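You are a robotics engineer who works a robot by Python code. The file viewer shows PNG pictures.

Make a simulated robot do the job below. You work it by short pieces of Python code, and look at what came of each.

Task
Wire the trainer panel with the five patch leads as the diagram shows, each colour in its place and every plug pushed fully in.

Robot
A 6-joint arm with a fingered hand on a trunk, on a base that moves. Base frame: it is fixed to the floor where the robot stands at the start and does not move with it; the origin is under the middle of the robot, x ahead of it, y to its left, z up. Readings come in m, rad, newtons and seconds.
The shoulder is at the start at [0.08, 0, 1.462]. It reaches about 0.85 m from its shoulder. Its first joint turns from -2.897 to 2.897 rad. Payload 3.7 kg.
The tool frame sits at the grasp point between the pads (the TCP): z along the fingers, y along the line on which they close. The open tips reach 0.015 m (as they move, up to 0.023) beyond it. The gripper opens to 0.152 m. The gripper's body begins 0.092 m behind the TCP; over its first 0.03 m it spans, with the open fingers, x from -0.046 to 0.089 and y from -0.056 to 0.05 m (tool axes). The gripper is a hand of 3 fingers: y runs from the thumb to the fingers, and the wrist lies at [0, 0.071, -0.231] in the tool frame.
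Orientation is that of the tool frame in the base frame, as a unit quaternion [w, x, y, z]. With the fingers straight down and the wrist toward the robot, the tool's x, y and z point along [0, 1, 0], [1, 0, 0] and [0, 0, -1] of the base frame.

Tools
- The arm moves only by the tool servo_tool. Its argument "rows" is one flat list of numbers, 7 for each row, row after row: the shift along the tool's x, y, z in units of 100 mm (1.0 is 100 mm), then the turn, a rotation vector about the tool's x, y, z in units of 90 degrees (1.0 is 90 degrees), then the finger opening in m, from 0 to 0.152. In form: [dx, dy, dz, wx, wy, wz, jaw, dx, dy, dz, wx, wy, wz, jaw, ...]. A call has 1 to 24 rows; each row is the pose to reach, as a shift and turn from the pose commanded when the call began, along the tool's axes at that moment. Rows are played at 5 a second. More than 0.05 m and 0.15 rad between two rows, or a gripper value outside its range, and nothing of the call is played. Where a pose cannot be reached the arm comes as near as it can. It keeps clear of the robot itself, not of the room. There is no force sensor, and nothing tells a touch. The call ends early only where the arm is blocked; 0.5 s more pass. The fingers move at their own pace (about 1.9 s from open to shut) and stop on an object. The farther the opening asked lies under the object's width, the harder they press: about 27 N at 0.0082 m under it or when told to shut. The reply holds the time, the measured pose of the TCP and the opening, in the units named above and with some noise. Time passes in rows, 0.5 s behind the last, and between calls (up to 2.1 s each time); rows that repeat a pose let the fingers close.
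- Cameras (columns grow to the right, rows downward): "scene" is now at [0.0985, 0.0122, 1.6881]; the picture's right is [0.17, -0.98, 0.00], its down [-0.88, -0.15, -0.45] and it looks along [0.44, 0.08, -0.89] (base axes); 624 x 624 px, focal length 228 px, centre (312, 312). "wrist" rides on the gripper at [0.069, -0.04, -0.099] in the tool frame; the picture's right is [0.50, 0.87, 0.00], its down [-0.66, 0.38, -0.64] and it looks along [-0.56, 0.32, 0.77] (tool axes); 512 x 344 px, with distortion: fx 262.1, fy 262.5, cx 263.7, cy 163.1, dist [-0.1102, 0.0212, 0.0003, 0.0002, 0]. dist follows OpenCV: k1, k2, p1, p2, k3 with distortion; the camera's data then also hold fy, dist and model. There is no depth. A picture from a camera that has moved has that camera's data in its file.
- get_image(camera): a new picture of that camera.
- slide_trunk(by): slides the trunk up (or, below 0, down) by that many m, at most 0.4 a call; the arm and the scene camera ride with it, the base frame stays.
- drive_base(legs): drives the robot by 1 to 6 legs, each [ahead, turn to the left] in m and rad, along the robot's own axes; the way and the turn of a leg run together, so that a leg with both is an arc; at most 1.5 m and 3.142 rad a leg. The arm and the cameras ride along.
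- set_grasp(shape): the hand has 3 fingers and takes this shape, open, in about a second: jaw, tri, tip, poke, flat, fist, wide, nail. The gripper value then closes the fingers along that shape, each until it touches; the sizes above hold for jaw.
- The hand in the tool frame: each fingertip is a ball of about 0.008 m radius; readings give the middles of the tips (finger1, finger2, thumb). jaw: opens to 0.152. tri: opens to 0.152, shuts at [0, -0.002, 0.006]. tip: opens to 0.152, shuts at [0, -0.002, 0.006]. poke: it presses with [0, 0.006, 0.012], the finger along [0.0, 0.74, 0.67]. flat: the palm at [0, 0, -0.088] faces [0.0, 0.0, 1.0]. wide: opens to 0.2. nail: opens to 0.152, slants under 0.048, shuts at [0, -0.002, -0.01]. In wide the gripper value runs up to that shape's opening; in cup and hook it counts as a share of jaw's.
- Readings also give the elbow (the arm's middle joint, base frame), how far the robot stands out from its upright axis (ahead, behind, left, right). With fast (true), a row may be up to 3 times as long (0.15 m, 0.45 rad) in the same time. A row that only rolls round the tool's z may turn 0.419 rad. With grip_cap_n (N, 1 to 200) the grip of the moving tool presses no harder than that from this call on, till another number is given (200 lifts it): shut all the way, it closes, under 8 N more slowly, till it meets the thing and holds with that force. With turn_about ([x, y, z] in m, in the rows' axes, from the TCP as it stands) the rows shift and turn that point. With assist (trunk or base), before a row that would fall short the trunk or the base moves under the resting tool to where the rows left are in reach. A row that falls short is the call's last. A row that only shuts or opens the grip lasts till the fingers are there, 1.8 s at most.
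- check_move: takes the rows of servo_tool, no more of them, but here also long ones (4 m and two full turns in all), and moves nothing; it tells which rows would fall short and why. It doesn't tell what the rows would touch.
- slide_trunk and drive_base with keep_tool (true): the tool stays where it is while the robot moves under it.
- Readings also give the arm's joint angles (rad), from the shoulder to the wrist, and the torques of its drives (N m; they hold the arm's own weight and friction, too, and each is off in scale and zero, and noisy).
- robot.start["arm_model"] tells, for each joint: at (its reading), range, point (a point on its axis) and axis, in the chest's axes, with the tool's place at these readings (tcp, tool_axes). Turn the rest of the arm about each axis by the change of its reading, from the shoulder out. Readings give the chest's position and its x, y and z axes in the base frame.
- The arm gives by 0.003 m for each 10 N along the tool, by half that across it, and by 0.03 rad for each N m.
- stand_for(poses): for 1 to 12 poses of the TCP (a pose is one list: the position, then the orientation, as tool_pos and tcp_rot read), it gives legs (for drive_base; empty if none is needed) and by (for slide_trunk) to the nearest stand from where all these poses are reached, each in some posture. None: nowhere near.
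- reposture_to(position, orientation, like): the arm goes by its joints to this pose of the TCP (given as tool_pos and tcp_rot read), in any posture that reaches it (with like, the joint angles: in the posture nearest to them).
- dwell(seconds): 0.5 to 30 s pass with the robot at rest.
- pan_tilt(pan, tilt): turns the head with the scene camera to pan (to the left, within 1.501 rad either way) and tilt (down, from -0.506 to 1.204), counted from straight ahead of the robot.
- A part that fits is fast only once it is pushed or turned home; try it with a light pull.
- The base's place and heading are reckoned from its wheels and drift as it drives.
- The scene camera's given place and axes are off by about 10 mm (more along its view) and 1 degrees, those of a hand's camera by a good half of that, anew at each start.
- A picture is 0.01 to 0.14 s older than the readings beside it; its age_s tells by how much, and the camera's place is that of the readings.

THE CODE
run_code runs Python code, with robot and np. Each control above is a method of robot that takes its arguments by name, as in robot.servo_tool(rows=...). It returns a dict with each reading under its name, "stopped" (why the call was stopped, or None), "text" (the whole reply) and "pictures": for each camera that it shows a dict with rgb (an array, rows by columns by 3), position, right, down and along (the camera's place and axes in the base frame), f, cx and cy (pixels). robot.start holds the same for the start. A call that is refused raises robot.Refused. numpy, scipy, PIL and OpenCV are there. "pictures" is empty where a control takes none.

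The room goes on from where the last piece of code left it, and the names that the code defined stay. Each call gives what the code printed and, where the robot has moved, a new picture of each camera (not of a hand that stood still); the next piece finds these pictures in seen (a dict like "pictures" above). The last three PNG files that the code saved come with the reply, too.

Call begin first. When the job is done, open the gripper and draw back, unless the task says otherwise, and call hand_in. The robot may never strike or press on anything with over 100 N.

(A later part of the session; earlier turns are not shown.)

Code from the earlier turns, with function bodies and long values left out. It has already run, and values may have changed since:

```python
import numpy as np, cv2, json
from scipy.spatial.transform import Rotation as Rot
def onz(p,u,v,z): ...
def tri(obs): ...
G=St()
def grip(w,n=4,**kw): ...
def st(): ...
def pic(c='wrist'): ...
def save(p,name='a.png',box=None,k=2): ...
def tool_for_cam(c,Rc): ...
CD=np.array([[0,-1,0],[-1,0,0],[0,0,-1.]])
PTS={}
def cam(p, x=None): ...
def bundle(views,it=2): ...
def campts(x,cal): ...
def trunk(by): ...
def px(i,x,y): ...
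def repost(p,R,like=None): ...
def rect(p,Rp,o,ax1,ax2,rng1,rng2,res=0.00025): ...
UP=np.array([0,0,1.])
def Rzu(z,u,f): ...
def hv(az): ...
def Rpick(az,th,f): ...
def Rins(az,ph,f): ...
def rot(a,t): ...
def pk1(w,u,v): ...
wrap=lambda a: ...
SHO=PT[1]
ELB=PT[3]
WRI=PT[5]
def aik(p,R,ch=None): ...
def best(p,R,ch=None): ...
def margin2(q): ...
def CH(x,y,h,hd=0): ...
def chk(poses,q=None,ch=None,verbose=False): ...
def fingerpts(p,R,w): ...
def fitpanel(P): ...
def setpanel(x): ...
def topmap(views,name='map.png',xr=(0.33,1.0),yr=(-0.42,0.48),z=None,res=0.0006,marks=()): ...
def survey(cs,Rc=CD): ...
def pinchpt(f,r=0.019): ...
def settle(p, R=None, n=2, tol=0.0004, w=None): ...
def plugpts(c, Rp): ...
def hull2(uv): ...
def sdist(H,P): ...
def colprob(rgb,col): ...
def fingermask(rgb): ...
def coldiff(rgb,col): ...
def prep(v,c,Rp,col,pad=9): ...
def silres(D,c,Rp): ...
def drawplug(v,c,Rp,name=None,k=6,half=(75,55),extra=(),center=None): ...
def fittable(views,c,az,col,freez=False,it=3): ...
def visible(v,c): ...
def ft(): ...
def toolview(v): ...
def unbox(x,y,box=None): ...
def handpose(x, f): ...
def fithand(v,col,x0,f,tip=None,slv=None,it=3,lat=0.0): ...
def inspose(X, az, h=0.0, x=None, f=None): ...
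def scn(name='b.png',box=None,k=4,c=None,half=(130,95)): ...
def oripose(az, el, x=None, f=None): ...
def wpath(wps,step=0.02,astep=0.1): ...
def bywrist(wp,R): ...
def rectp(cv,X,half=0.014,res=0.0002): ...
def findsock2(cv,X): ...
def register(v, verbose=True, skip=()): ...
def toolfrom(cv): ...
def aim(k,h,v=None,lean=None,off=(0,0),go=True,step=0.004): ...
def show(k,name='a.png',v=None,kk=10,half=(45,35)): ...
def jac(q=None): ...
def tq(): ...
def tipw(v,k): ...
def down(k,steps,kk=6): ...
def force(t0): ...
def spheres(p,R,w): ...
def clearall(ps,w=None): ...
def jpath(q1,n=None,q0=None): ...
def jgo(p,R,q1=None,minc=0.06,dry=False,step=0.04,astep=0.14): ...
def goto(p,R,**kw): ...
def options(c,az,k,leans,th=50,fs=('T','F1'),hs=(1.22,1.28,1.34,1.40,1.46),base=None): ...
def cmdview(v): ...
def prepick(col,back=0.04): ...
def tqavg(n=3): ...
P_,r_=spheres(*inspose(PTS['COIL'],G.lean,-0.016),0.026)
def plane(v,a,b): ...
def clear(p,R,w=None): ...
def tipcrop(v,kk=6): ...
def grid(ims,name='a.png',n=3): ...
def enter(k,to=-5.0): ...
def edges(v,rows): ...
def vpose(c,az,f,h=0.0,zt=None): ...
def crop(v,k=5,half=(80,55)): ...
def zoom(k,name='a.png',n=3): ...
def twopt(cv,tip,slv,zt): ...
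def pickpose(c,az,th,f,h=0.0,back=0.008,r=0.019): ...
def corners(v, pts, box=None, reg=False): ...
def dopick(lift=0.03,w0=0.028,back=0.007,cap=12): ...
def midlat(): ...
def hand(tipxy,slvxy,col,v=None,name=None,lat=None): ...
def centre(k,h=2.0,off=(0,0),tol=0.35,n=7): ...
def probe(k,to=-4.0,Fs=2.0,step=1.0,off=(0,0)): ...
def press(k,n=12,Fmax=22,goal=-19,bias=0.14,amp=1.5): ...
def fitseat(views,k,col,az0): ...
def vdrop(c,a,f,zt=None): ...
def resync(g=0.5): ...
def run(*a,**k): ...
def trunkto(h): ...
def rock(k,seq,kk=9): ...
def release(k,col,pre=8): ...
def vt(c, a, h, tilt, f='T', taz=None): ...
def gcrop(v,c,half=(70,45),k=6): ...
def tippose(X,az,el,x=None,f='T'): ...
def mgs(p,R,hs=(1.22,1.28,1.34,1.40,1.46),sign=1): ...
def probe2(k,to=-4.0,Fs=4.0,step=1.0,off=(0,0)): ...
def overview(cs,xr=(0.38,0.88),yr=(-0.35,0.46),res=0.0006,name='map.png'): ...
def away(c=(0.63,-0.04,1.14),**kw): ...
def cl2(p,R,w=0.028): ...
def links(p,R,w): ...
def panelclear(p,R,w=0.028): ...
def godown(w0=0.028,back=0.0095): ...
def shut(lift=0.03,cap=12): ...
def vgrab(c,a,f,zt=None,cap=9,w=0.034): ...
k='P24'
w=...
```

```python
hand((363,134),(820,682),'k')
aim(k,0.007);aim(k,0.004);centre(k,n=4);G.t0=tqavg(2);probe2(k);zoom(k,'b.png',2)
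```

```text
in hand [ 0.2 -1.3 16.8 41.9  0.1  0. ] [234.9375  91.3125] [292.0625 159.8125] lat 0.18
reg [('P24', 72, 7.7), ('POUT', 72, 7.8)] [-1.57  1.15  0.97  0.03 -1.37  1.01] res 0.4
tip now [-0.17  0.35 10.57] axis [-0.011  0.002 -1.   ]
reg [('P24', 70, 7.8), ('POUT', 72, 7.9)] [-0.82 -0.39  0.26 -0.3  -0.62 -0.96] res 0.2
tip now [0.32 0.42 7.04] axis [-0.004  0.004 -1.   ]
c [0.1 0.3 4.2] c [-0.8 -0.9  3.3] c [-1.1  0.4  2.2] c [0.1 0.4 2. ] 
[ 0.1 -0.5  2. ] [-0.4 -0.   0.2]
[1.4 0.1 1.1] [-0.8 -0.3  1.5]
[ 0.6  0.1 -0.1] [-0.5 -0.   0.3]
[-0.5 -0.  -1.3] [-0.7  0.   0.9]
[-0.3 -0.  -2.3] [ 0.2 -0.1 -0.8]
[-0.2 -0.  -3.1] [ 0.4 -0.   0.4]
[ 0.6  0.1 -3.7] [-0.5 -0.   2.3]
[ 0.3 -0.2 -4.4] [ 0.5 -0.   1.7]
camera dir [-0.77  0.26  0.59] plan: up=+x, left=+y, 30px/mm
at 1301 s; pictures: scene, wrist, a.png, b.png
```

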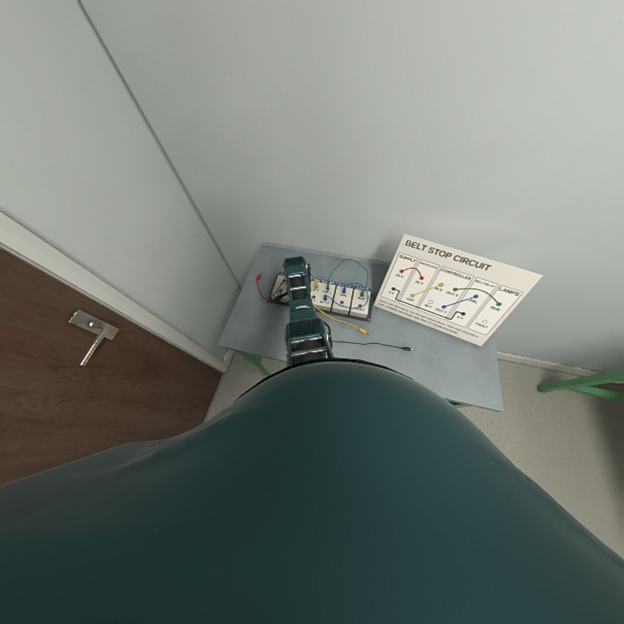

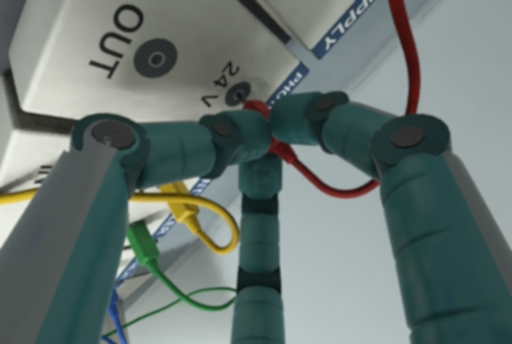

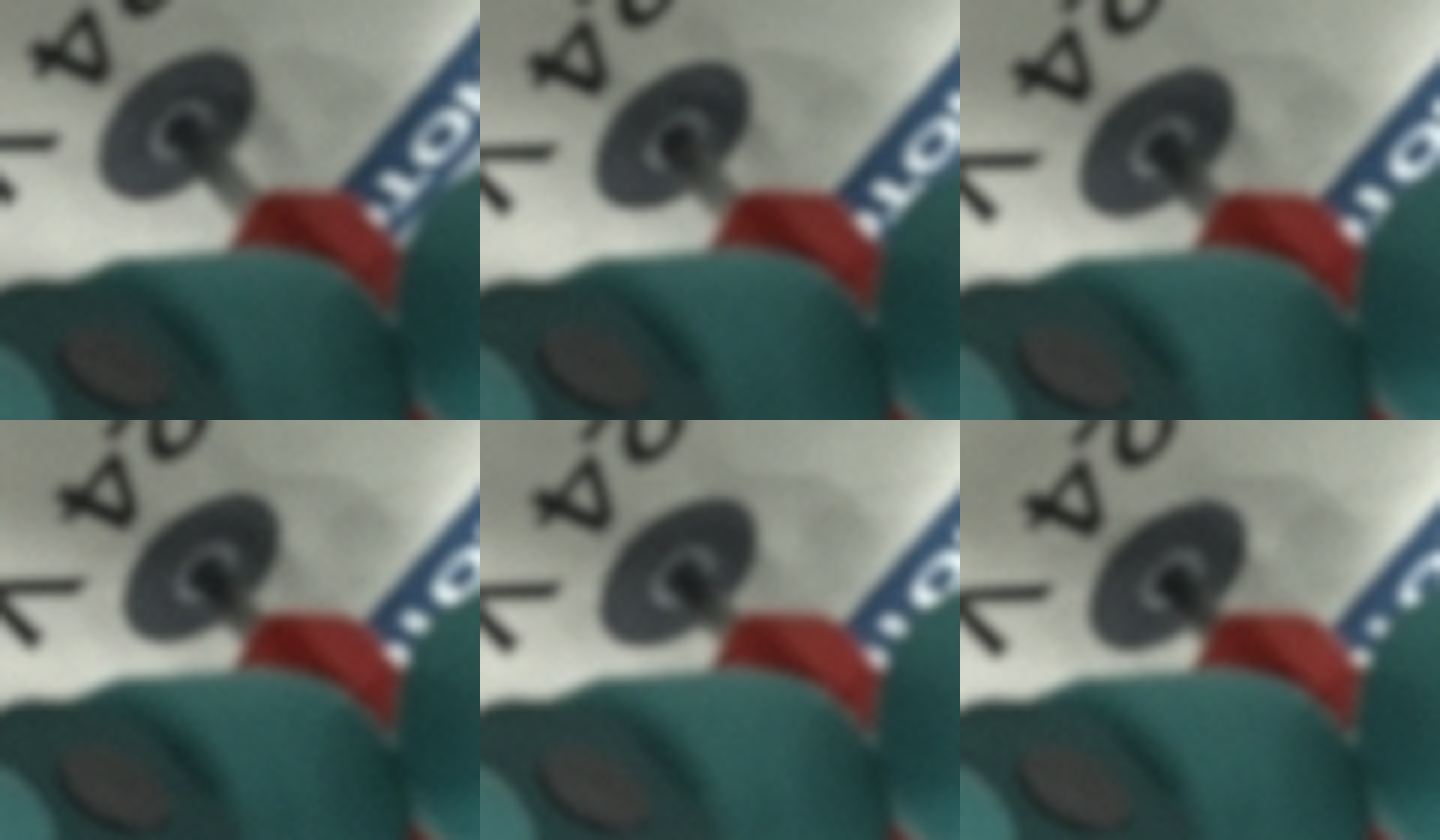

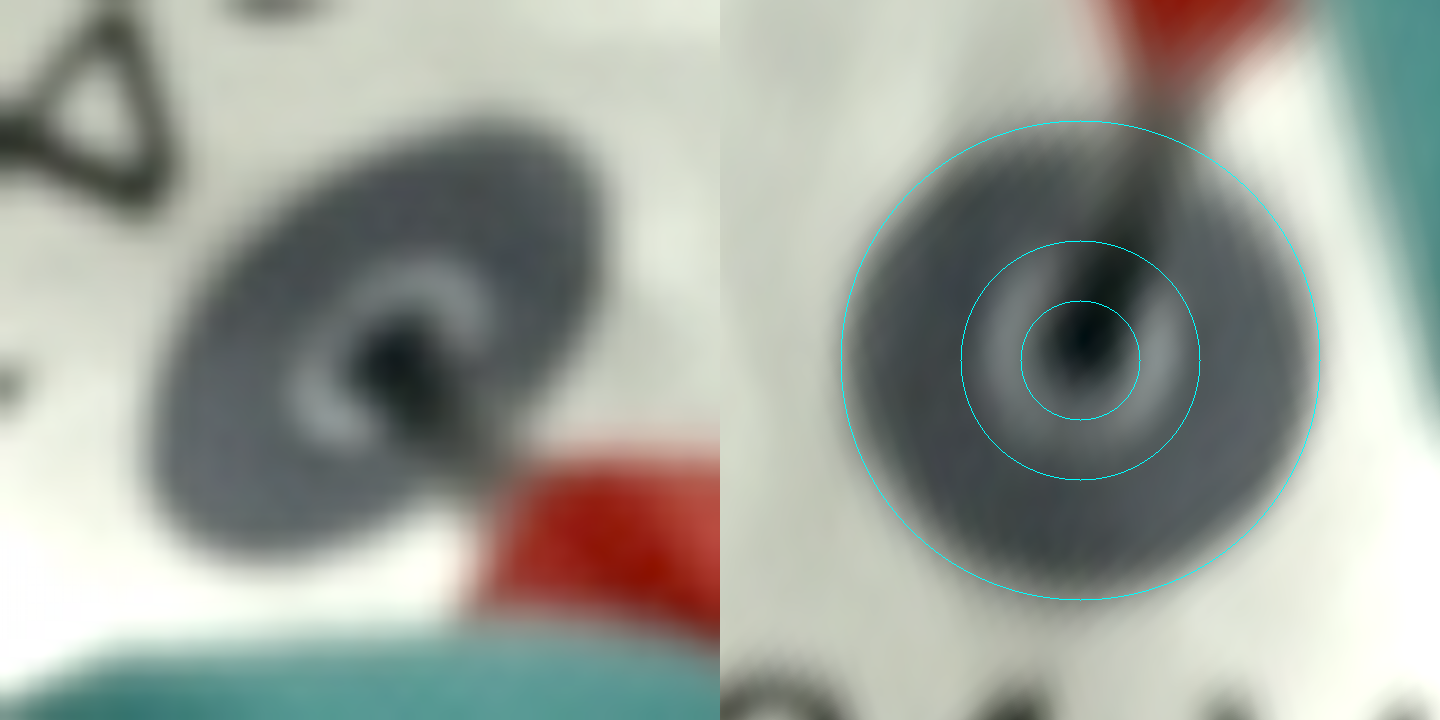

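```python
press(k,4,Fmax=14);grip(0.003,2,grip_cap_n=19);press(k,14,Fmax=22,goal=-15.3)
import shutil;shutil.copy('a.png','b.png')
F=force(G.t0)[2];e=max(0,(17-F)/3.5)
rock(k,[(0,0,-1.5-e*0.5),(1,0,-2.5-e),(0,1,-3-e),(-1,0,-3-e),(0,-1,-3-e),(0,0,-2-e)])
```

```text
0 [ 0.1 -0.3 -4.5] [ 0.5 -0.   1.7] 0.0136
1 [-0.  -0.2 -4.9] [-1.3  0.   5.1] 0.0136
2 [ 0.4 -0.1 -7.9] [-1.4 -0.2  5.7] 0.0136
3 [ 0.4 -0.  -8.6] [-0.7 -0.4  6. ] 0.0136
[[11.6, 7.5, 5.2], [-12.1, 6.2, 5.7], [0.4, -3.6, -0.1]]
0 [ 0.4 -0.  -9.6] [-1.9 -0.7  8. ] 0.0113
1 [  0.3   0.  -10.4] [-1.6 -0.5  9.8] 0.0116
2 [  0.3   0.1 -11.3] [-3.8 -1.  15. ] 0.0116
3 [  1.2  -0.5 -15.6] [-2.1 -0.1 10. ] 0.0116
[[11.2, 6.1, 5.5], [-11.1, 5.9, 5.2], [0.0, -0.8, -0.7]]
(0, 0, np.float64(-2.5924003403771785)) [  0.5  -0.2 -16. ] [-2.6 -1.  14.4]
(1, 0, np.float64(-4.684800680754357)) [  0.2   0.1 -15.5] [-5.3 -1.6 19.4]
(0, 1, np.float64(-5.184800680754357)) [  1.   -0.3 -16.5] [-4.2 -2.8 20.5]
(-1, 0, np.float64(-5.184800680754357)) [  0.9  -0.2 -16.5] [-1.9 -1.3 19.3]
(0, -1, np.float64(-5.184800680754357)) [  1.   -0.4 -16.8] [-4.5 -0.6 21.3]
(0, 0, np.float64(-4.184800680754357)) [  1.   -0.4 -16.7] [-3.2 -0.9 18.5]
at 1316 s; pictures: scene, wrist, b.png, a.png
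```

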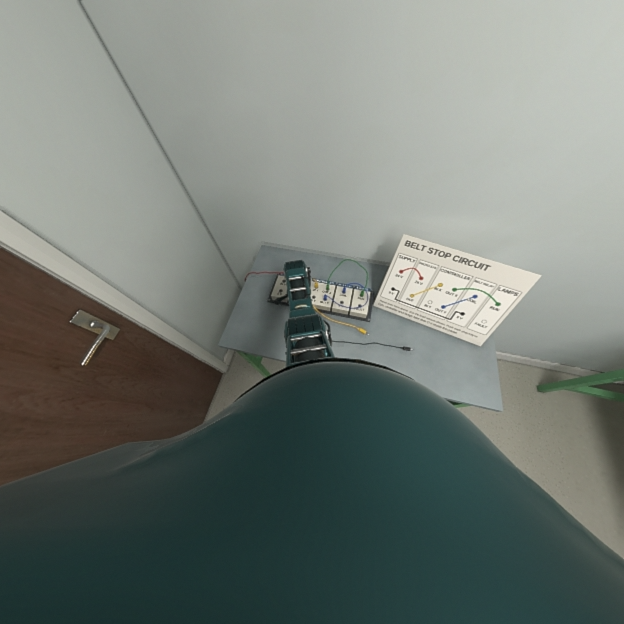

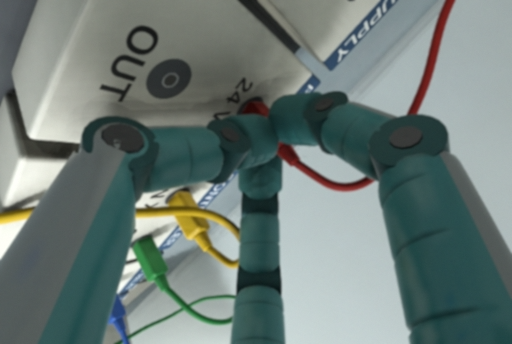

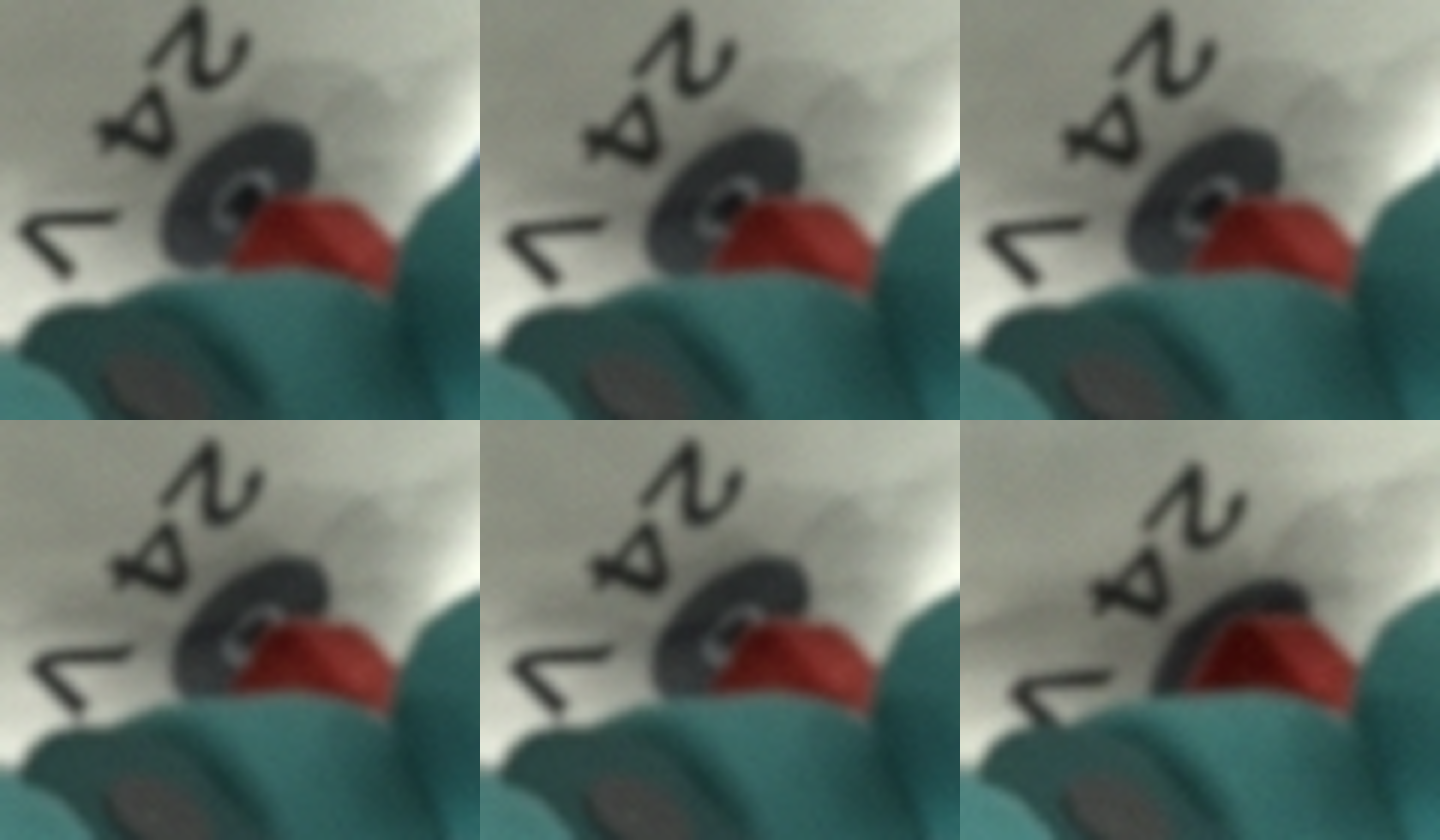

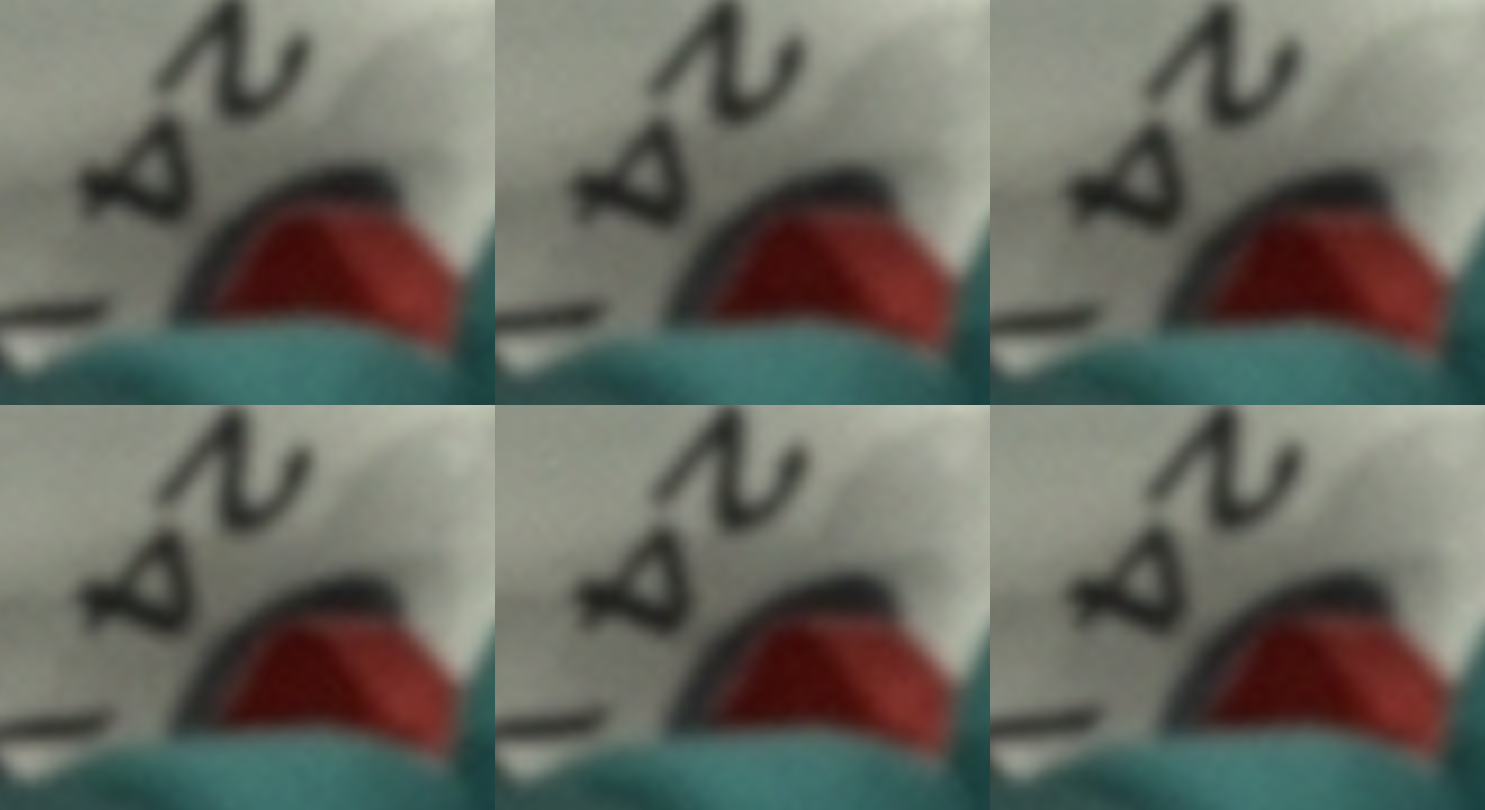

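```python
s=scn('c.png',c=np.array([0.72,0.35,0.82]),half=(50,40),k=10)
release(k,'r')
```

```text
unloaded [ -0.3   0.1 -14.9] [ 0.9 -0.4  8.3] [[11.2, 6.1, 5.5], [-10.2, 7.2, 4.4], [-0.3, 0.4, -1.2]]
cap6 [ -0.7   0.1 -14.7] [-0.7 -0.4 10.7] [[12.4, 6.5, 5.8], [-11.8, 6.6, 6.3], [0.1, -4.8, 1.9]]
cap2 [ -1.1  -0.4 -17.6] [-1.7 -0.8  8.7] [[12.4, 8.2, 6.9], [-12.1, 7.2, 7.1], [0.2, -11.8, 5.5]]
open [ -0.9   0.4 -14. ] [0.5 0.3 7.5] [[16.1, 10.4, 5.9], [-17.6, 9.9, 6.2], [-0.3, -17.6, 5.0]]
up [-2.3 -0.7 -0.9] [0.1 0.1 0.5] [[18.2, 10.1, 6.4], [-18.3, 9.8, 6.8], [0.4, -22.7, 7.0]]
back [-16.3  -3.3  16.7] [-0.6 -0.2  0.8] [[21.8, 12.9, 6.4], [-22.0, 12.9, 7.9], [-0.8, -25.8, 6.9]]
seat fit: gap mm 1.14 [  0.   -0.    1.1 191.9  -0.2  -0.1]
at 1328 s; pictures: scene, wrist, c.png, b.png, a.png
```

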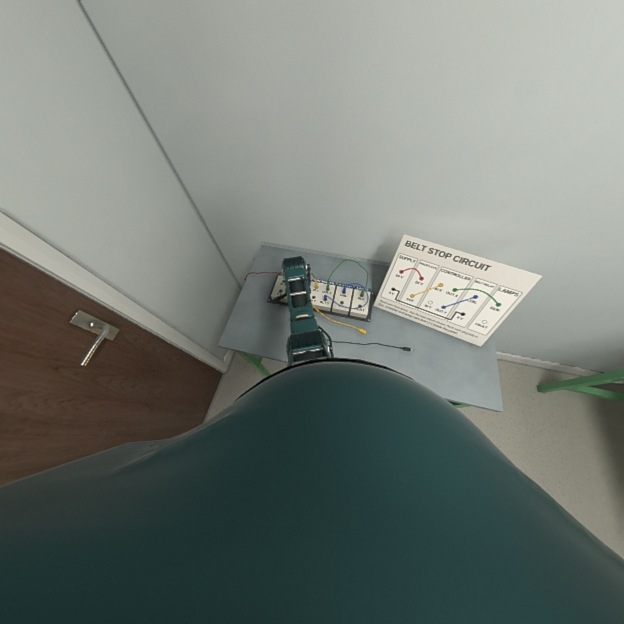

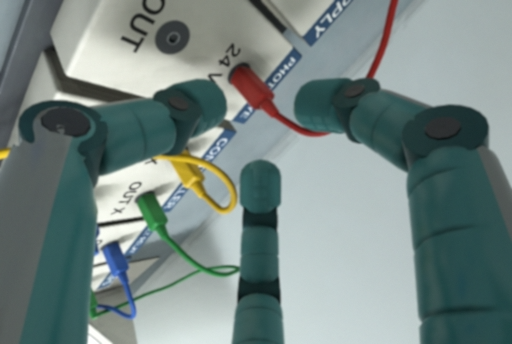

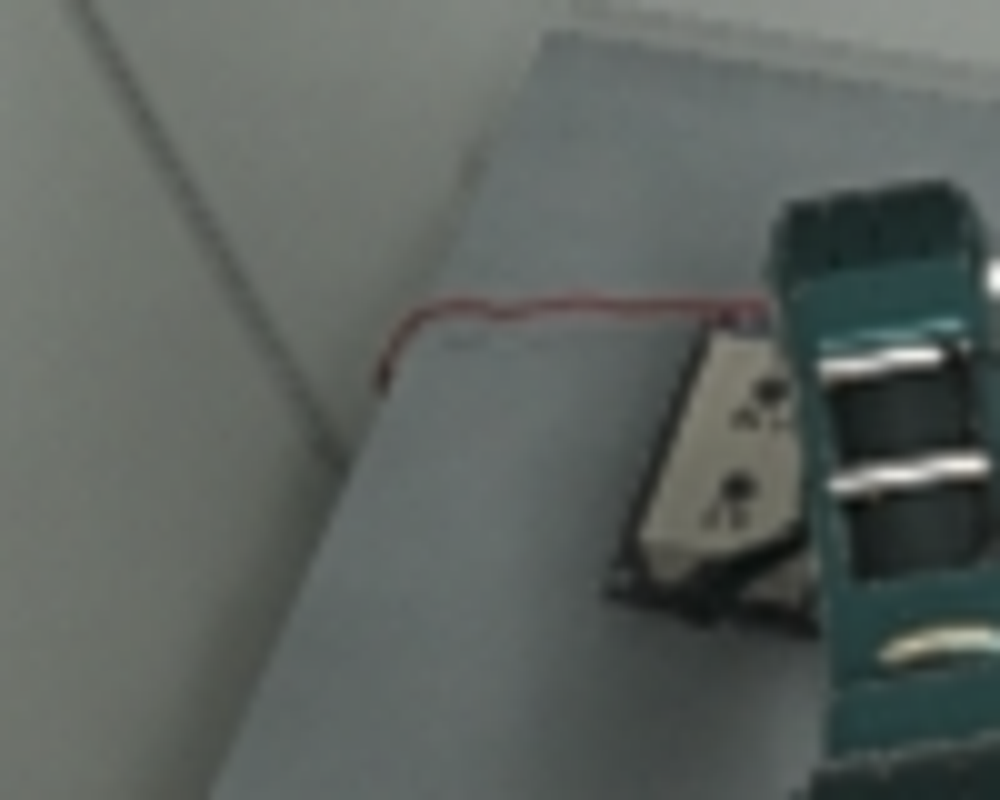

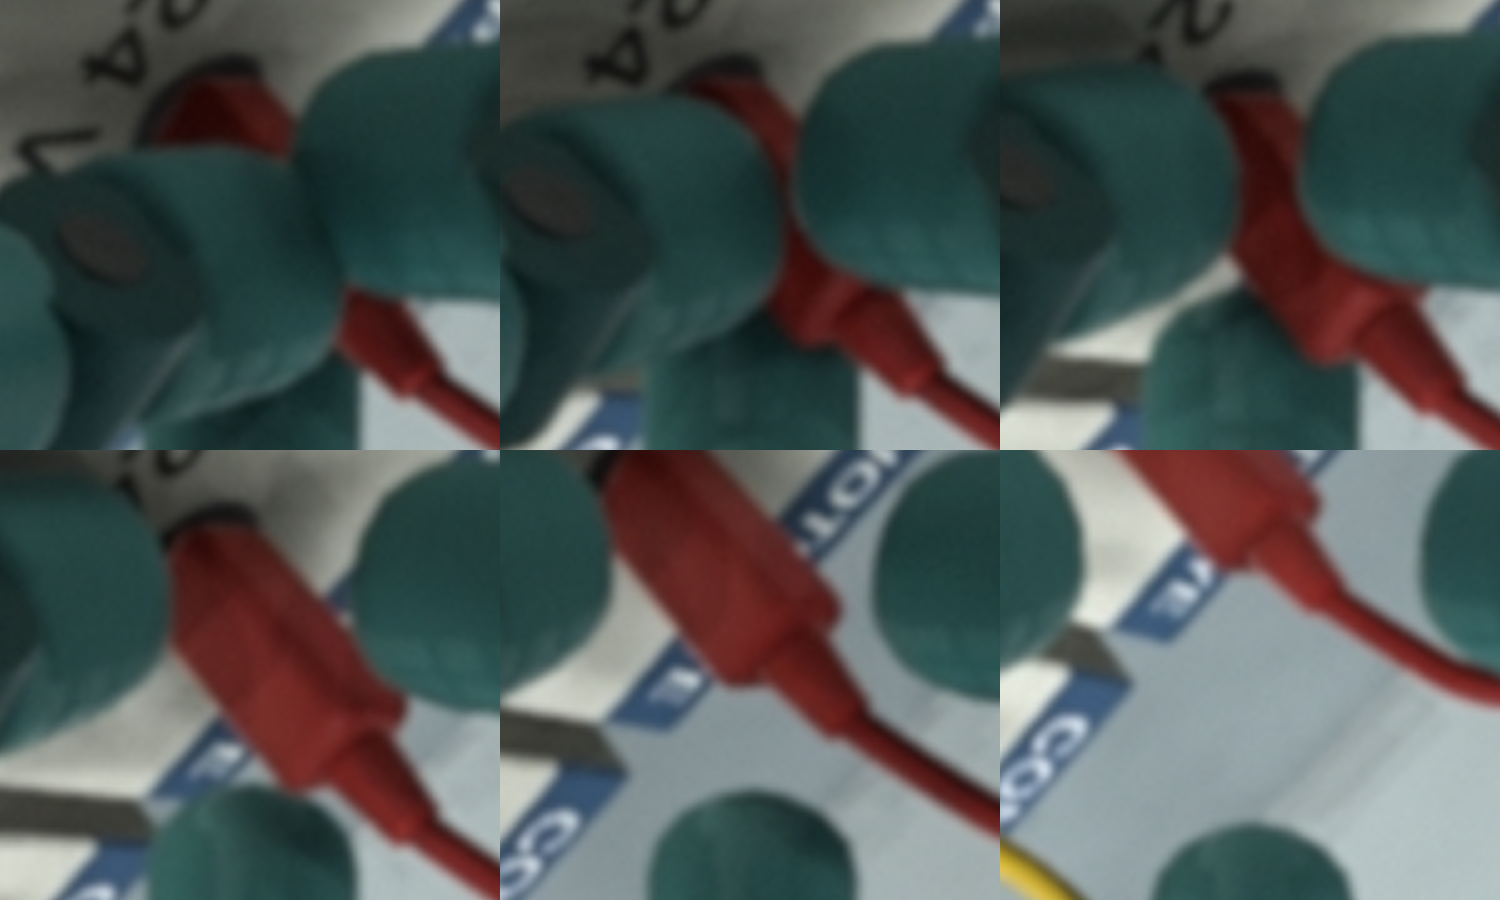

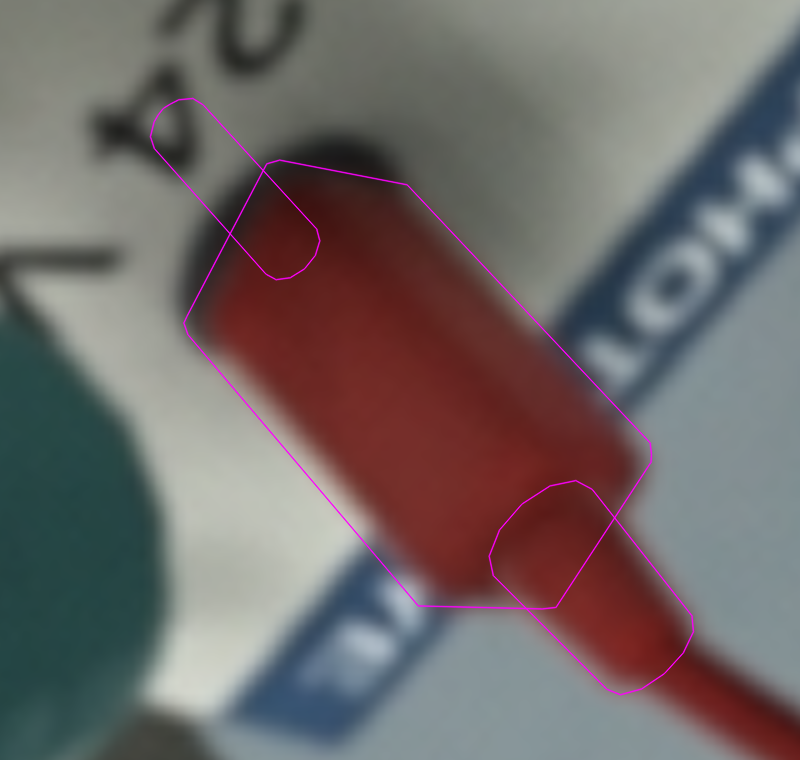

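```python
l=hv(G.lean);run([(G.p+0.03*l+[0,0,0.025],G.R),(G.p+0.06*l+[0,0,0.04],G.R)],step=0.012,minc=0.0)
p,R=tool_for_cam((0.62,0.28,1.14),CD);jgo(p,R,minc=0.03)
vs=survey([[0.64,0.30,1.12],[0.75,0.44,1.12]])
save(np.vstack([vs[0]['rgb'],vs[1]['rgb']]),'a.png',k=2)
```

```text
n 7 margin 0.19 jump 0.09 [-0.37  0.28  0.    1.57 -0.   -1.82  0.17] {'table': 0.07, 'panel': 0.026, 'card': 0.263, 'wall': 0.215, 'left': 0.349}
jgo n 31 {'table': 0.107, 'panel': 0.064, 'card': 0.276, 'wall': 0.233, 'left': 0.256} box [0.62 0.16 0.94] [0.67 0.28 1.01] [-0.69  0.16  0.    1.78 -0.06 -0.76  2.56]
Traceback (most recent call last):
  File "code190", line 4, in <module>
    vs=survey([[0.64,0.30,1.12],[0.75,0.44,1.12]])
  File "code28", line 45, in survey
    p,R=tool_for_cam(c,Rc);goto(p,R);upd(robot.dwell(seconds=0.5));out.append(pic())
                           ~~~~^^^^^
  File "code56", line 4, in goto
    except Exception as e: return jgo(p,R,minc=0.1)
                                  ~~~^^^^^^^^^^^^^^
  File "code55", line 27, in jgo
    o=[q for q in aik(p,R) if margin(q)>0.0];q1=min(o,key=lambda q:np.abs(q-q0).sum())
                                                ~~~^^^^^^^^^^^^^^^^^^^^^^^^^^^^^^^^^^^
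ValueError: min() iterable argument is empty
at 1341 s; pictures: scene, wrist
```

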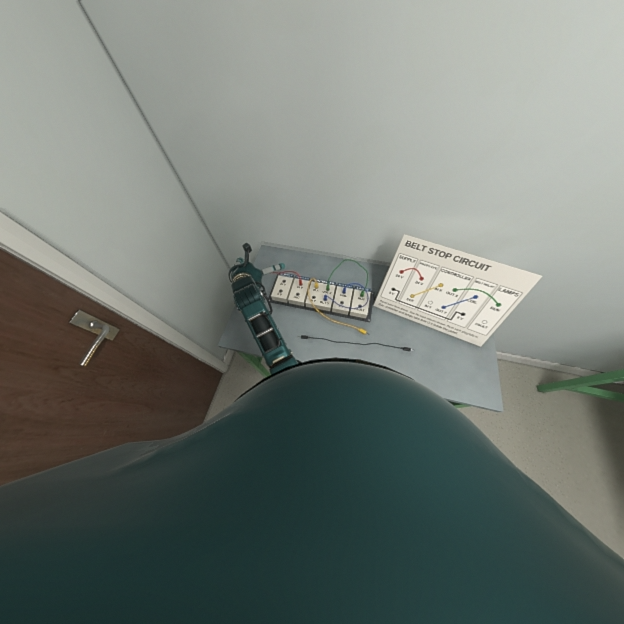

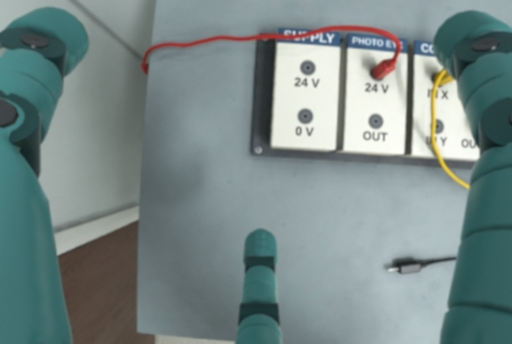

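```python
v1=pic();cv=cam(v1)
for uv in [(60,259),(100,239),(135,221)]: print('floor line',onz(cv,*uv,0.0).round(3))
v2=survey([[0.75,0.31,1.12]])[0]
save(np.vstack([v1['rgb'][:172],v2['rgb'][60:260]]),'a.png',k=3)
```

```text
floor line [0.185 1.224 0.   ]
floor line [0.289 1.02  0.   ]
floor line [0.377 0.854 0.   ]
at 1343 s; pictures: scene, wrist, a.png
```

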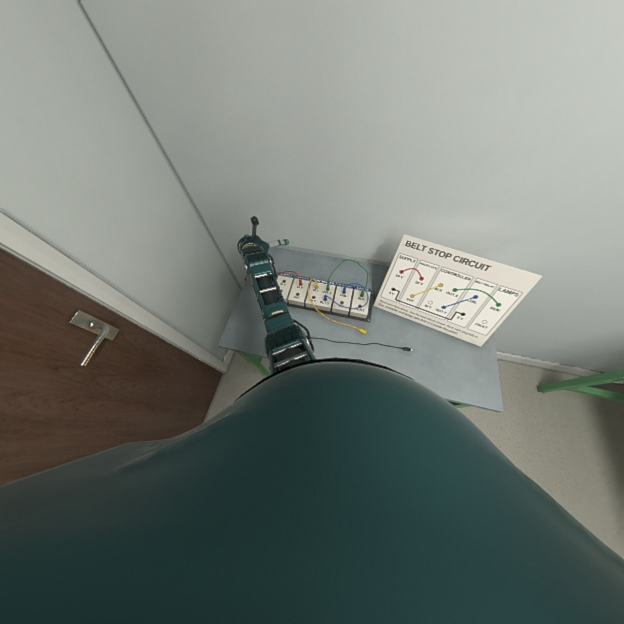

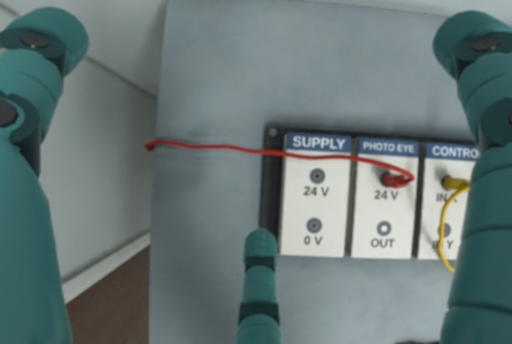

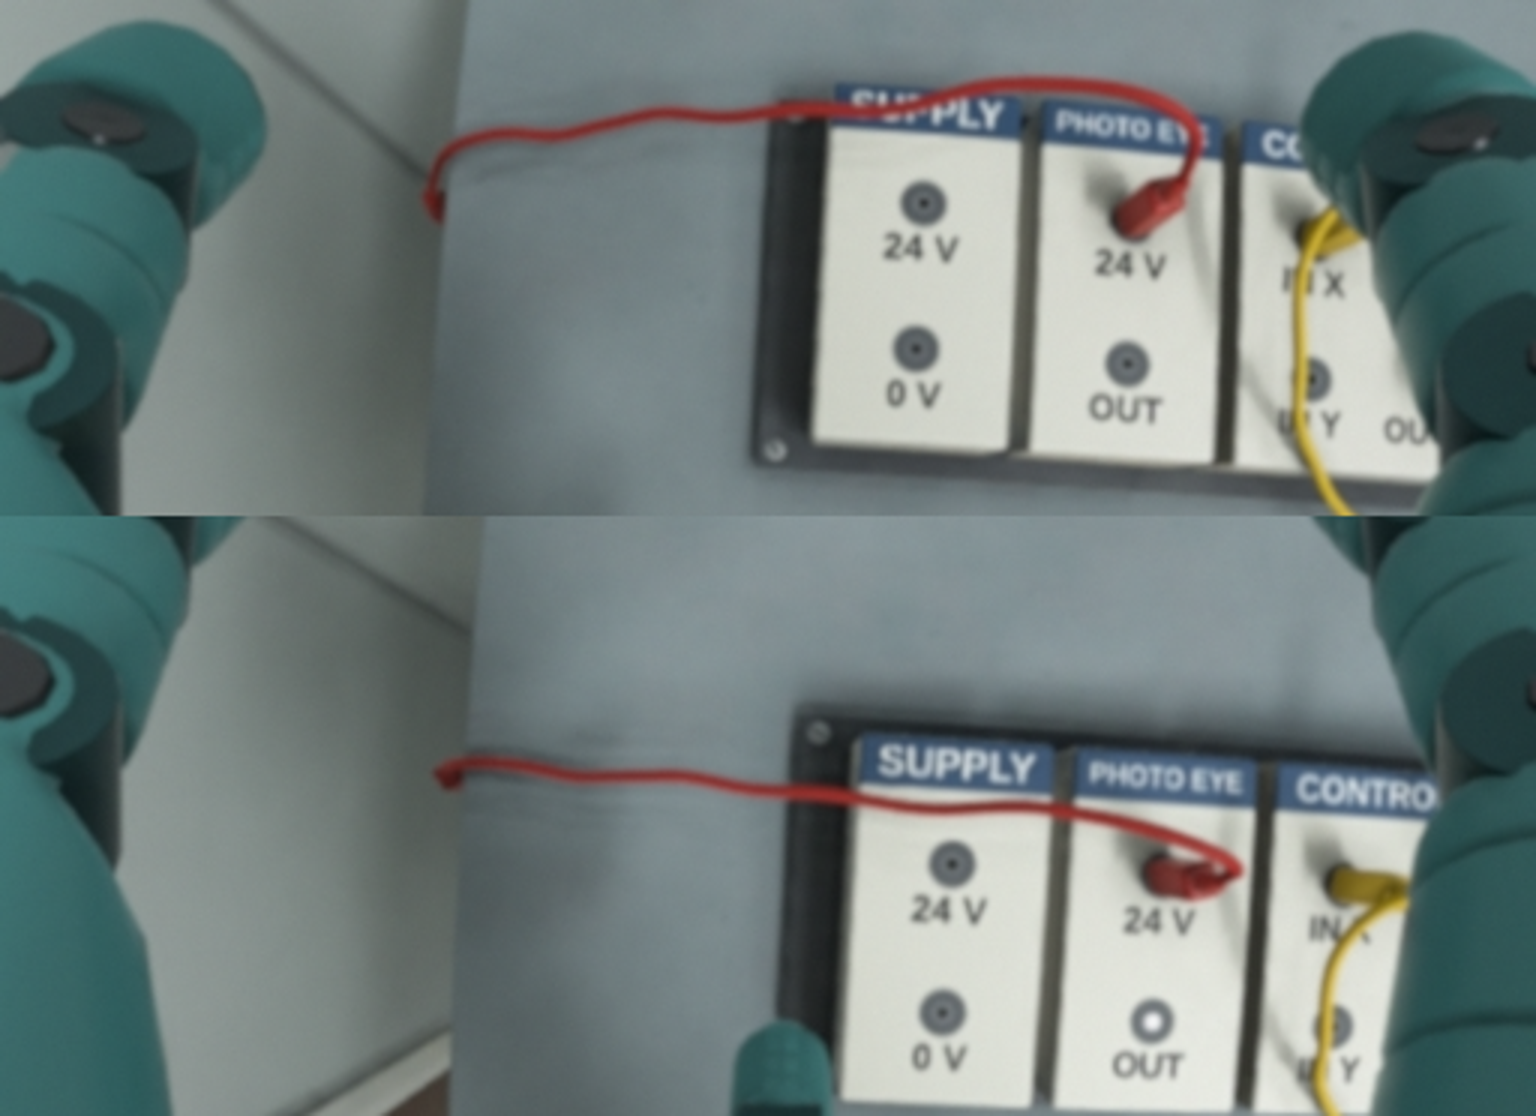

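```python
def redline(v):
    a=v['rgb'].astype(float);m=np.clip(a[...,0]-np.maximum(a[...,1],a[...,2])-20,0,None);out={}
    for u in range(140,372):
        col=m[:200,u]
        if col.max()>20:
            j=col.argmax();lo,hi=max(0,j-4),j+5;out[u]=(col[lo:hi]*np.arange(lo,hi)).sum()/col[lo:hi].sum()
    return out
L1,L2=redline(v1),redline(v2);c1,c2=cam(v1),cam(v2)
for u in range(160,365,20):
    best_=min(((sum(tri([(c1,u,L1[u]),(c2,u2,L2[u2])])[1]),u2) for u2 in L2))
    print(u,tri([(c1,u,L1[u]),(c2,best_[1],L2[best_[1]])])[0].round(3),round(best_[0],4))
print('plug',tri([(c1,145.5,68),(c2,149,147)]))
```

```text
160 [0.766 0.417 0.818] 0.0004
180 [0.762 0.391 0.828] 0.0004
200 [0.76  0.366 0.838] 0.0003
220 [0.76  0.343 0.848] 0.0003
240 [0.756 0.323 0.853] 0.0002
260 [0.755 0.303 0.861] 0.0001
280 [0.752 0.284 0.867] 0.0
300 [0.75  0.266 0.874] 0.0001
320 [0.75  0.25  0.884] 0.0
340 [0.749 0.234 0.892] 0.0
360 [0.747 0.22  0.896] 0.0029
plug (array([0.7643, 0.4645, 0.753 ]), [np.float64(0.0005084246309440436), np.float64(0.000508424630944151)])
at 1343 s; pictures: none, as the robot has not moved
```

```python
def cpose(C,a,f,tilt=0,taz=25):
    # fingertip middles at C; single finger on side a+90; fingers pitched forward by tilt toward taz
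    R=Rot.from_rotvec(-np.radians(tilt)*hv(taz+90)).as_matrix()@Rzu(-UP,hv(a+90),f);return np.array(C,float)-R@[0,0,0.006],R
WP=[((0.764,0.38,0.812),88),((0.755,0.385,0.87),88),((0.73,0.37,0.95),88),((0.64,0.35,0.955),95),((0.55,0.29,0.95),105),((0.52,0.19,0.84),105)]
for f,da in (('F2',0),('T',180),('F1',180),('F1',0)):
  for tl in (0,20):
    print(f,da,tl,[mgs(*cpose(C,a_+da,f,tl),hs=(1.28,1.36)) for C,a_ in WP])
P_=PTS['P24']+[0,0,0.036];print([round(np.linalg.norm(np.array(C)+[0,0,0.018]-P_),3) for C,a_ in WP])
```

```text
Traceback (most recent call last):
  File "code193", line 8, in <module>
    print(f,da,tl,[mgs(*cpose(C,a_+da,f,tl),hs=(1.28,1.36)) for C,a_ in WP])
                   ~~~^^^^^^^^^^^^^^^^^^^^^^^^^^^^^^^^^^^^^
  File "code129", line 7, in mgs
    qs=[q for q in aik(p,R,(np.array([c0[0],c0[1],h]),C))]
                   ~~~^^^^^^^^^^^^^^^^^^^^^^^^^^^^^^^^^^^
  File "code23", line 14, in aik
    ce=(d*d-L1*L1-L2*L2)/(2*L1*L2)
            ~~^~~
TypeError: unsupported operand type(s) for *: 'dict' and 'dict'
at 1343 s; pictures: none, as the robot has not moved
```

```python
import linecache
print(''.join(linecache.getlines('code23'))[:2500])
import dis,types
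used=set()
for n_,f_ in list(globals().items()):
    if isinstance(f_,types.FunctionType) and f_.__code__.co_filename.startswith('code'):
        def names(co):
            for i in dis.get_instructions(co):
                if i.opname=='LOAD_GLOBAL': used.add(i.argval)
            for c_ in co.co_consts:
                if isinstance(c_,types.CodeType): names(c_)
        names(f_.__code__)
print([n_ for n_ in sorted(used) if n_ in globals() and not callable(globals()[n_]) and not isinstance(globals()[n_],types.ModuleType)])
```

```text
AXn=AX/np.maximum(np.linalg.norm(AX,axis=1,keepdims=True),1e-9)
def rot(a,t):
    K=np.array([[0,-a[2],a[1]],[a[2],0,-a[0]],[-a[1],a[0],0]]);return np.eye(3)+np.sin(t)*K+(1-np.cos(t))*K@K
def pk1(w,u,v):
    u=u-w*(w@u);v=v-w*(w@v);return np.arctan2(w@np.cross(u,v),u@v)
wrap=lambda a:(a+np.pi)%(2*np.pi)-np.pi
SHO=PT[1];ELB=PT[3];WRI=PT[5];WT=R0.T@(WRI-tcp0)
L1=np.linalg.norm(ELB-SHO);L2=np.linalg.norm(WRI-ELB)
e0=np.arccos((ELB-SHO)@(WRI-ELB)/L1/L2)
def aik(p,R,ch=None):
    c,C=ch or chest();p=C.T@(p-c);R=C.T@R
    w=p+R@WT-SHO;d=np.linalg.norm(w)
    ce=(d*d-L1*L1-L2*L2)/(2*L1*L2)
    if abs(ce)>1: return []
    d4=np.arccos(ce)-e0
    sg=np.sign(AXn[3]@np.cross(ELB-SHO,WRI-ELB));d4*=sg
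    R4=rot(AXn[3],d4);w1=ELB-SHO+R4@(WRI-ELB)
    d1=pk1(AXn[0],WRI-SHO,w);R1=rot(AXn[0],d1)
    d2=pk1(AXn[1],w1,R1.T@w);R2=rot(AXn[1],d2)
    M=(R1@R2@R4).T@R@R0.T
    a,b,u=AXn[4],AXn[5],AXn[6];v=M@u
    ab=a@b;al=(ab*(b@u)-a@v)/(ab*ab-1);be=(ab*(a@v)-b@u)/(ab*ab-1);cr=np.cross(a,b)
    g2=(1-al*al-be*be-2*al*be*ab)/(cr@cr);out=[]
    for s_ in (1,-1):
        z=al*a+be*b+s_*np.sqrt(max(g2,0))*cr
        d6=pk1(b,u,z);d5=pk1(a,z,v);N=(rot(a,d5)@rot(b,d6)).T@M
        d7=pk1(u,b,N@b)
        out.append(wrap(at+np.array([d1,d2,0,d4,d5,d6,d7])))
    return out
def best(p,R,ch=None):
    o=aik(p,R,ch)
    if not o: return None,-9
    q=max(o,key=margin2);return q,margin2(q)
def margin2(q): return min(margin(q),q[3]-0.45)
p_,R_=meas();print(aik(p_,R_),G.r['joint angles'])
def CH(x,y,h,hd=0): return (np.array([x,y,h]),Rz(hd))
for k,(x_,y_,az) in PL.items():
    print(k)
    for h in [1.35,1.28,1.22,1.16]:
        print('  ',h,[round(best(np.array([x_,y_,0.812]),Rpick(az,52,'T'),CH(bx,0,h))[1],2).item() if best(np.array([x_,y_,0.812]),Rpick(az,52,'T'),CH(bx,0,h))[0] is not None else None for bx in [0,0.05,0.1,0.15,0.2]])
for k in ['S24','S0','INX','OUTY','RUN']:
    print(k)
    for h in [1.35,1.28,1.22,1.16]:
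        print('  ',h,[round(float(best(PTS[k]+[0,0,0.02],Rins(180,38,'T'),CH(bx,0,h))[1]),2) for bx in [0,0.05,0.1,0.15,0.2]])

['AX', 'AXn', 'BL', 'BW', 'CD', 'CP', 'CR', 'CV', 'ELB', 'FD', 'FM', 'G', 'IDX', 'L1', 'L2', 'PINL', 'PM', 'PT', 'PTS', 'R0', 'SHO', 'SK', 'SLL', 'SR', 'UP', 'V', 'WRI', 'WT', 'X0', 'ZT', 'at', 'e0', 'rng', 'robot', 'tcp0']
at 1343 s; pictures: none, as the robot has not moved
```

```python
L1=np.linalg.norm(ELB-SHO);L2=np.linalg.norm(WRI-ELB);print(L1,L2,[q.round(2) for q in aik(G.p,G.R)],G.r['joint angles'])
for f,da in (('F2',0),('T',180),('F1',180),('F1',0)):
  for tl in (0,20):
    print(f,da,tl,[mgs(*cpose(C,a_+da,f,tl),hs=(1.28,1.36)) for C,a_ in WP])
P_=PTS['P24']+[0,0,0.036];print([round(np.linalg.norm(np.array(C)+[0,0,0.018]-P_),3) for C,a_ in WP])
```

```text
0.34309951909030706 0.26403723222303327 [array([-0.56,  0.53,  0.  ,  1.12,  0.17, -0.48,  2.32]), array([-0.56,  0.53,  0.  ,  1.12, -2.98,  0.48, -0.83])] [-0.562, 0.534, 0.0, 1.107, 0.176, -0.466, 2.304]
F2 0 0 [[None, None], [None, None], [(0.39, 0.4, 2.6), None], [(0.31, 1.3, 2.7), (0.38, 1.2, 2.6)], [(0.17, 1.8, 2.7), (0.39, 1.7, 2.6)], [(0.3, 2.0, 2.4), (0.55, 1.8, 2.3)]]
F2 0 20 [[None, None], [(0.57, 0.8, 2.4), None], [(0.39, 1.2, 2.6), (0.49, 1.0, 2.5)], [(0.39, 1.7, 2.6), (0.47, 1.6, 2.5)], [(0.42, 2.1, 2.5), (0.58, 2.0, 2.4)], [(0.4, 2.2, 2.2), (0.65, 1.9, 2.0)]]
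T 180 0 [[None, None], [None, None], [None, None], [(0.39, 1.3, -2.6), (0.48, 1.2, -2.5)], [(0.17, 1.9, -2.8), (0.24, 1.8, -2.8)], [(0.11, 2.1, -2.9), (0.17, 1.8, -2.8)]]
T 180 20 [[None, None], [(0.57, 0.6, -2.0), None], [(0.66, 1.1, -2.3), (0.83, 0.9, -2.2)], [(0.46, 1.7, -2.5), (0.6, 1.5, -2.4)], [(0.24, 2.1, -2.8), (0.37, 2.0, -2.6)], [(0.22, 2.2, -2.8), (0.35, 1.9, -2.7)]]
F1 180 0 [[None, None], [None, None], [None, None], [(0.16, 0.8, 1.7), (0.38, 0.5, 1.5)], [(-0.22, 1.5, 1.9), (-0.06, 1.4, 1.7)], [(-0.22, 1.7, 1.6), (-0.02, 1.5, 1.4)]]
F1 180 20 [[None, None], [None, None], [(0.51, 0.8, 1.5), (0.34, 0.4, 1.3)], [(0.18, 1.4, 1.7), (0.36, 1.3, 1.5)], [(-0.12, 1.9, 1.7), (0.07, 1.8, 1.5)], [(-0.04, 2.0, 1.4), (0.18, 1.8, 1.2)]]
F1 0 0 [[None, None], [None, None], [None, None], [(0.14, 0.7, -1.6), None], [(-0.11, 1.6, -2.1), (0.05, 1.5, -1.9)], [(0.06, 1.8, -2.0), (0.27, 1.6, -1.8)]]
F1 0 20 [[None, None], [None, None], [(0.39, 0.4, -1.2), None], [(0.16, 1.3, -1.6), (0.31, 1.2, -1.4)], [(0.05, 1.9, -1.9), (0.22, 1.8, -1.7)], [(0.3, 2.1, -1.8), (0.51, 1.8, -1.6)]]
[np.float64(0.207), np.float64(0.205), np.float64(0.209), np.float64(0.212), np.float64(0.227), np.float64(0.21)]
at 1343 s; pictures: none, as the robot has not moved
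```

```python
for tl in (15,20,25,30):
    pp=cpose((0.763,0.37,0.82),88,'F2',tl);print(tl,mgs(*pp,hs=(1.12,1.16,1.2,1.24)),{k_:round(float(v_),3) for k_,v_ in clear(*pp,0.03).items()})
for h in (1.16,1.2,1.24): print(h,[mgs(*cpose(C,a_,'F2',25),hs=(h,)) for C,a_ in WP])
print([k_ for k_ in robot.start.keys()]);print(robot.start['text'][:1500])
```

```text
15 [(0.42, 0.9, 2.6), (0.47, 0.8, 2.5), (0.53, 0.7, 2.5), (0.43, 0.5, 2.3)] {'table': 0.004, 'panel': 0.023, 'card': 0.404, 'wall': 0.094, 'left': 0.174}
20 [(0.43, 1.1, 2.6), (0.48, 1.0, 2.5), (0.54, 0.9, 2.5), (0.64, 0.7, 2.4)] {'table': 0.002, 'panel': 0.021, 'card': 0.397, 'wall': 0.105, 'left': 0.176}
25 [(0.45, 1.2, 2.5), (0.5, 1.1, 2.5), (0.57, 1.0, 2.4), (0.66, 0.8, 2.3)] {'table': 0.0, 'panel': 0.019, 'card': 0.39, 'wall': 0.115, 'left': 0.179}
30 [(0.48, 1.3, 2.5), (0.53, 1.2, 2.5), (0.61, 1.1, 2.4), (0.72, 0.9, 2.3)] {'table': -0.002, 'panel': 0.016, 'card': 0.383, 'wall': 0.125, 'left': 0.181}
1.16 [[(0.51, 1.0, 2.5)], [(0.41, 1.2, 2.6)], [(0.33, 1.4, 2.7)], [(0.33, 1.9, 2.7)], [(0.11, 2.3, 2.6)], [(0.1, 2.5, 2.4)]]
1.2 [[(0.58, 0.9, 2.4)], [(0.45, 1.1, 2.5)], [(0.35, 1.4, 2.7)], [(0.35, 1.8, 2.6)], [(0.23, 2.3, 2.6)], [(0.18, 2.4, 2.3)]]
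1.24 [[(0.7, 0.7, 2.3)], [(0.51, 1.0, 2.5)], [(0.38, 1.4, 2.6)], [(0.38, 1.8, 2.6)], [(0.32, 2.2, 2.5)], [(0.27, 2.3, 2.2)]]
['stopped', 'text', 'time_s', 'tool_pos', 'tcp_rot', 'width', 'shape', 'fingertips', 'joint angles', 'joint torques', 'elbow', 'trunk travel left (down, up)', 'robot x, y, heading', 'stands out', 'chest position', 'chest axes', 'head pan, tilt', 'pictures', 'arm_model']
time_s: 0.0
tool_pos: [0.2411, 0.4382, 0.9885]
tcp_rot: [0.001, 0.707, 0.707, -0.001]
width: 0.152
shape: jaw
fingertips: [[0.0731, 0.0414, 0.0064], [-0.0731, 0.042, 0.0063], [-0.0006, -0.084, 0.006]]
joint angles: [-1.086, 0.639, 0.0, 1.101, 0.679, -2.009, 1.297]
joint torques: [1.19, 16.73, 0.31, 5.95, 0.42, -0.16, -0.09]
elbow: [0.1856, 0.2052, 1.2103]
trunk travel left (down, up): [-0.822, 0.018]
robot x, y, heading: [-0.0006, -0.0047, -0.001]
stands out: [0.368, 0.268, 0.534, 0.304]
chest position: [-0.0006, 0.0001, 1.4621]
chest axes: [[1.0, 0.0, 0.0], [0.0, 1.0, -0.0001], [0.0, 0.0001, 1.0]]
head pan, tilt: [0.173, 1.105]
at 1343 s; pictures: none, as the robot has not moved
```

```python
grip(0.032,8)
trunkto(1.33)
run([cpose((0.745,0.36,0.95),88,'F2',25)],step=0.015,minc=0.03)
trunkto(1.22)
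run([cpose((0.755,0.367,0.862),88,'F2',20)],step=0.01,minc=0.02);G.v=pic()
pts=np.array([[0.766,0.417,0.818],[0.762,0.391,0.828],[0.76,0.366,0.838],[0.76,0.343,0.848],[0.756,0.323,0.853]])
drawplug(G.v,None,None,'a.png',k=3,half=(255,171),extra=[(pts,(0,255,255))],center=pts[2]);print(G.r['elbow'])
```

```text
trunk 1.3305 margin 0.61 [-0.  -0.2 -0.1]
n 5 margin 0.53 jump 0.07 [-0.53  0.72  0.    1.14  0.37 -0.84  2.47] {'table': 0.13, 'panel': 0.106, 'card': 0.415, 'wall': 0.133, 'left': 0.188}
trunk 1.2217 margin 0.4 [-0.5  0.3 -0.5]
n 9 margin 0.41 jump 0.05 [-0.53  0.85  0.    1.01  0.35 -0.91  2.51] {'table': 0.044, 'panel': 0.048, 'card': 0.408, 'wall': 0.113, 'left': 0.179}
[0.4237, 0.1422, 1.0224]
at 1355 s; pictures: scene, wrist, a.png
```

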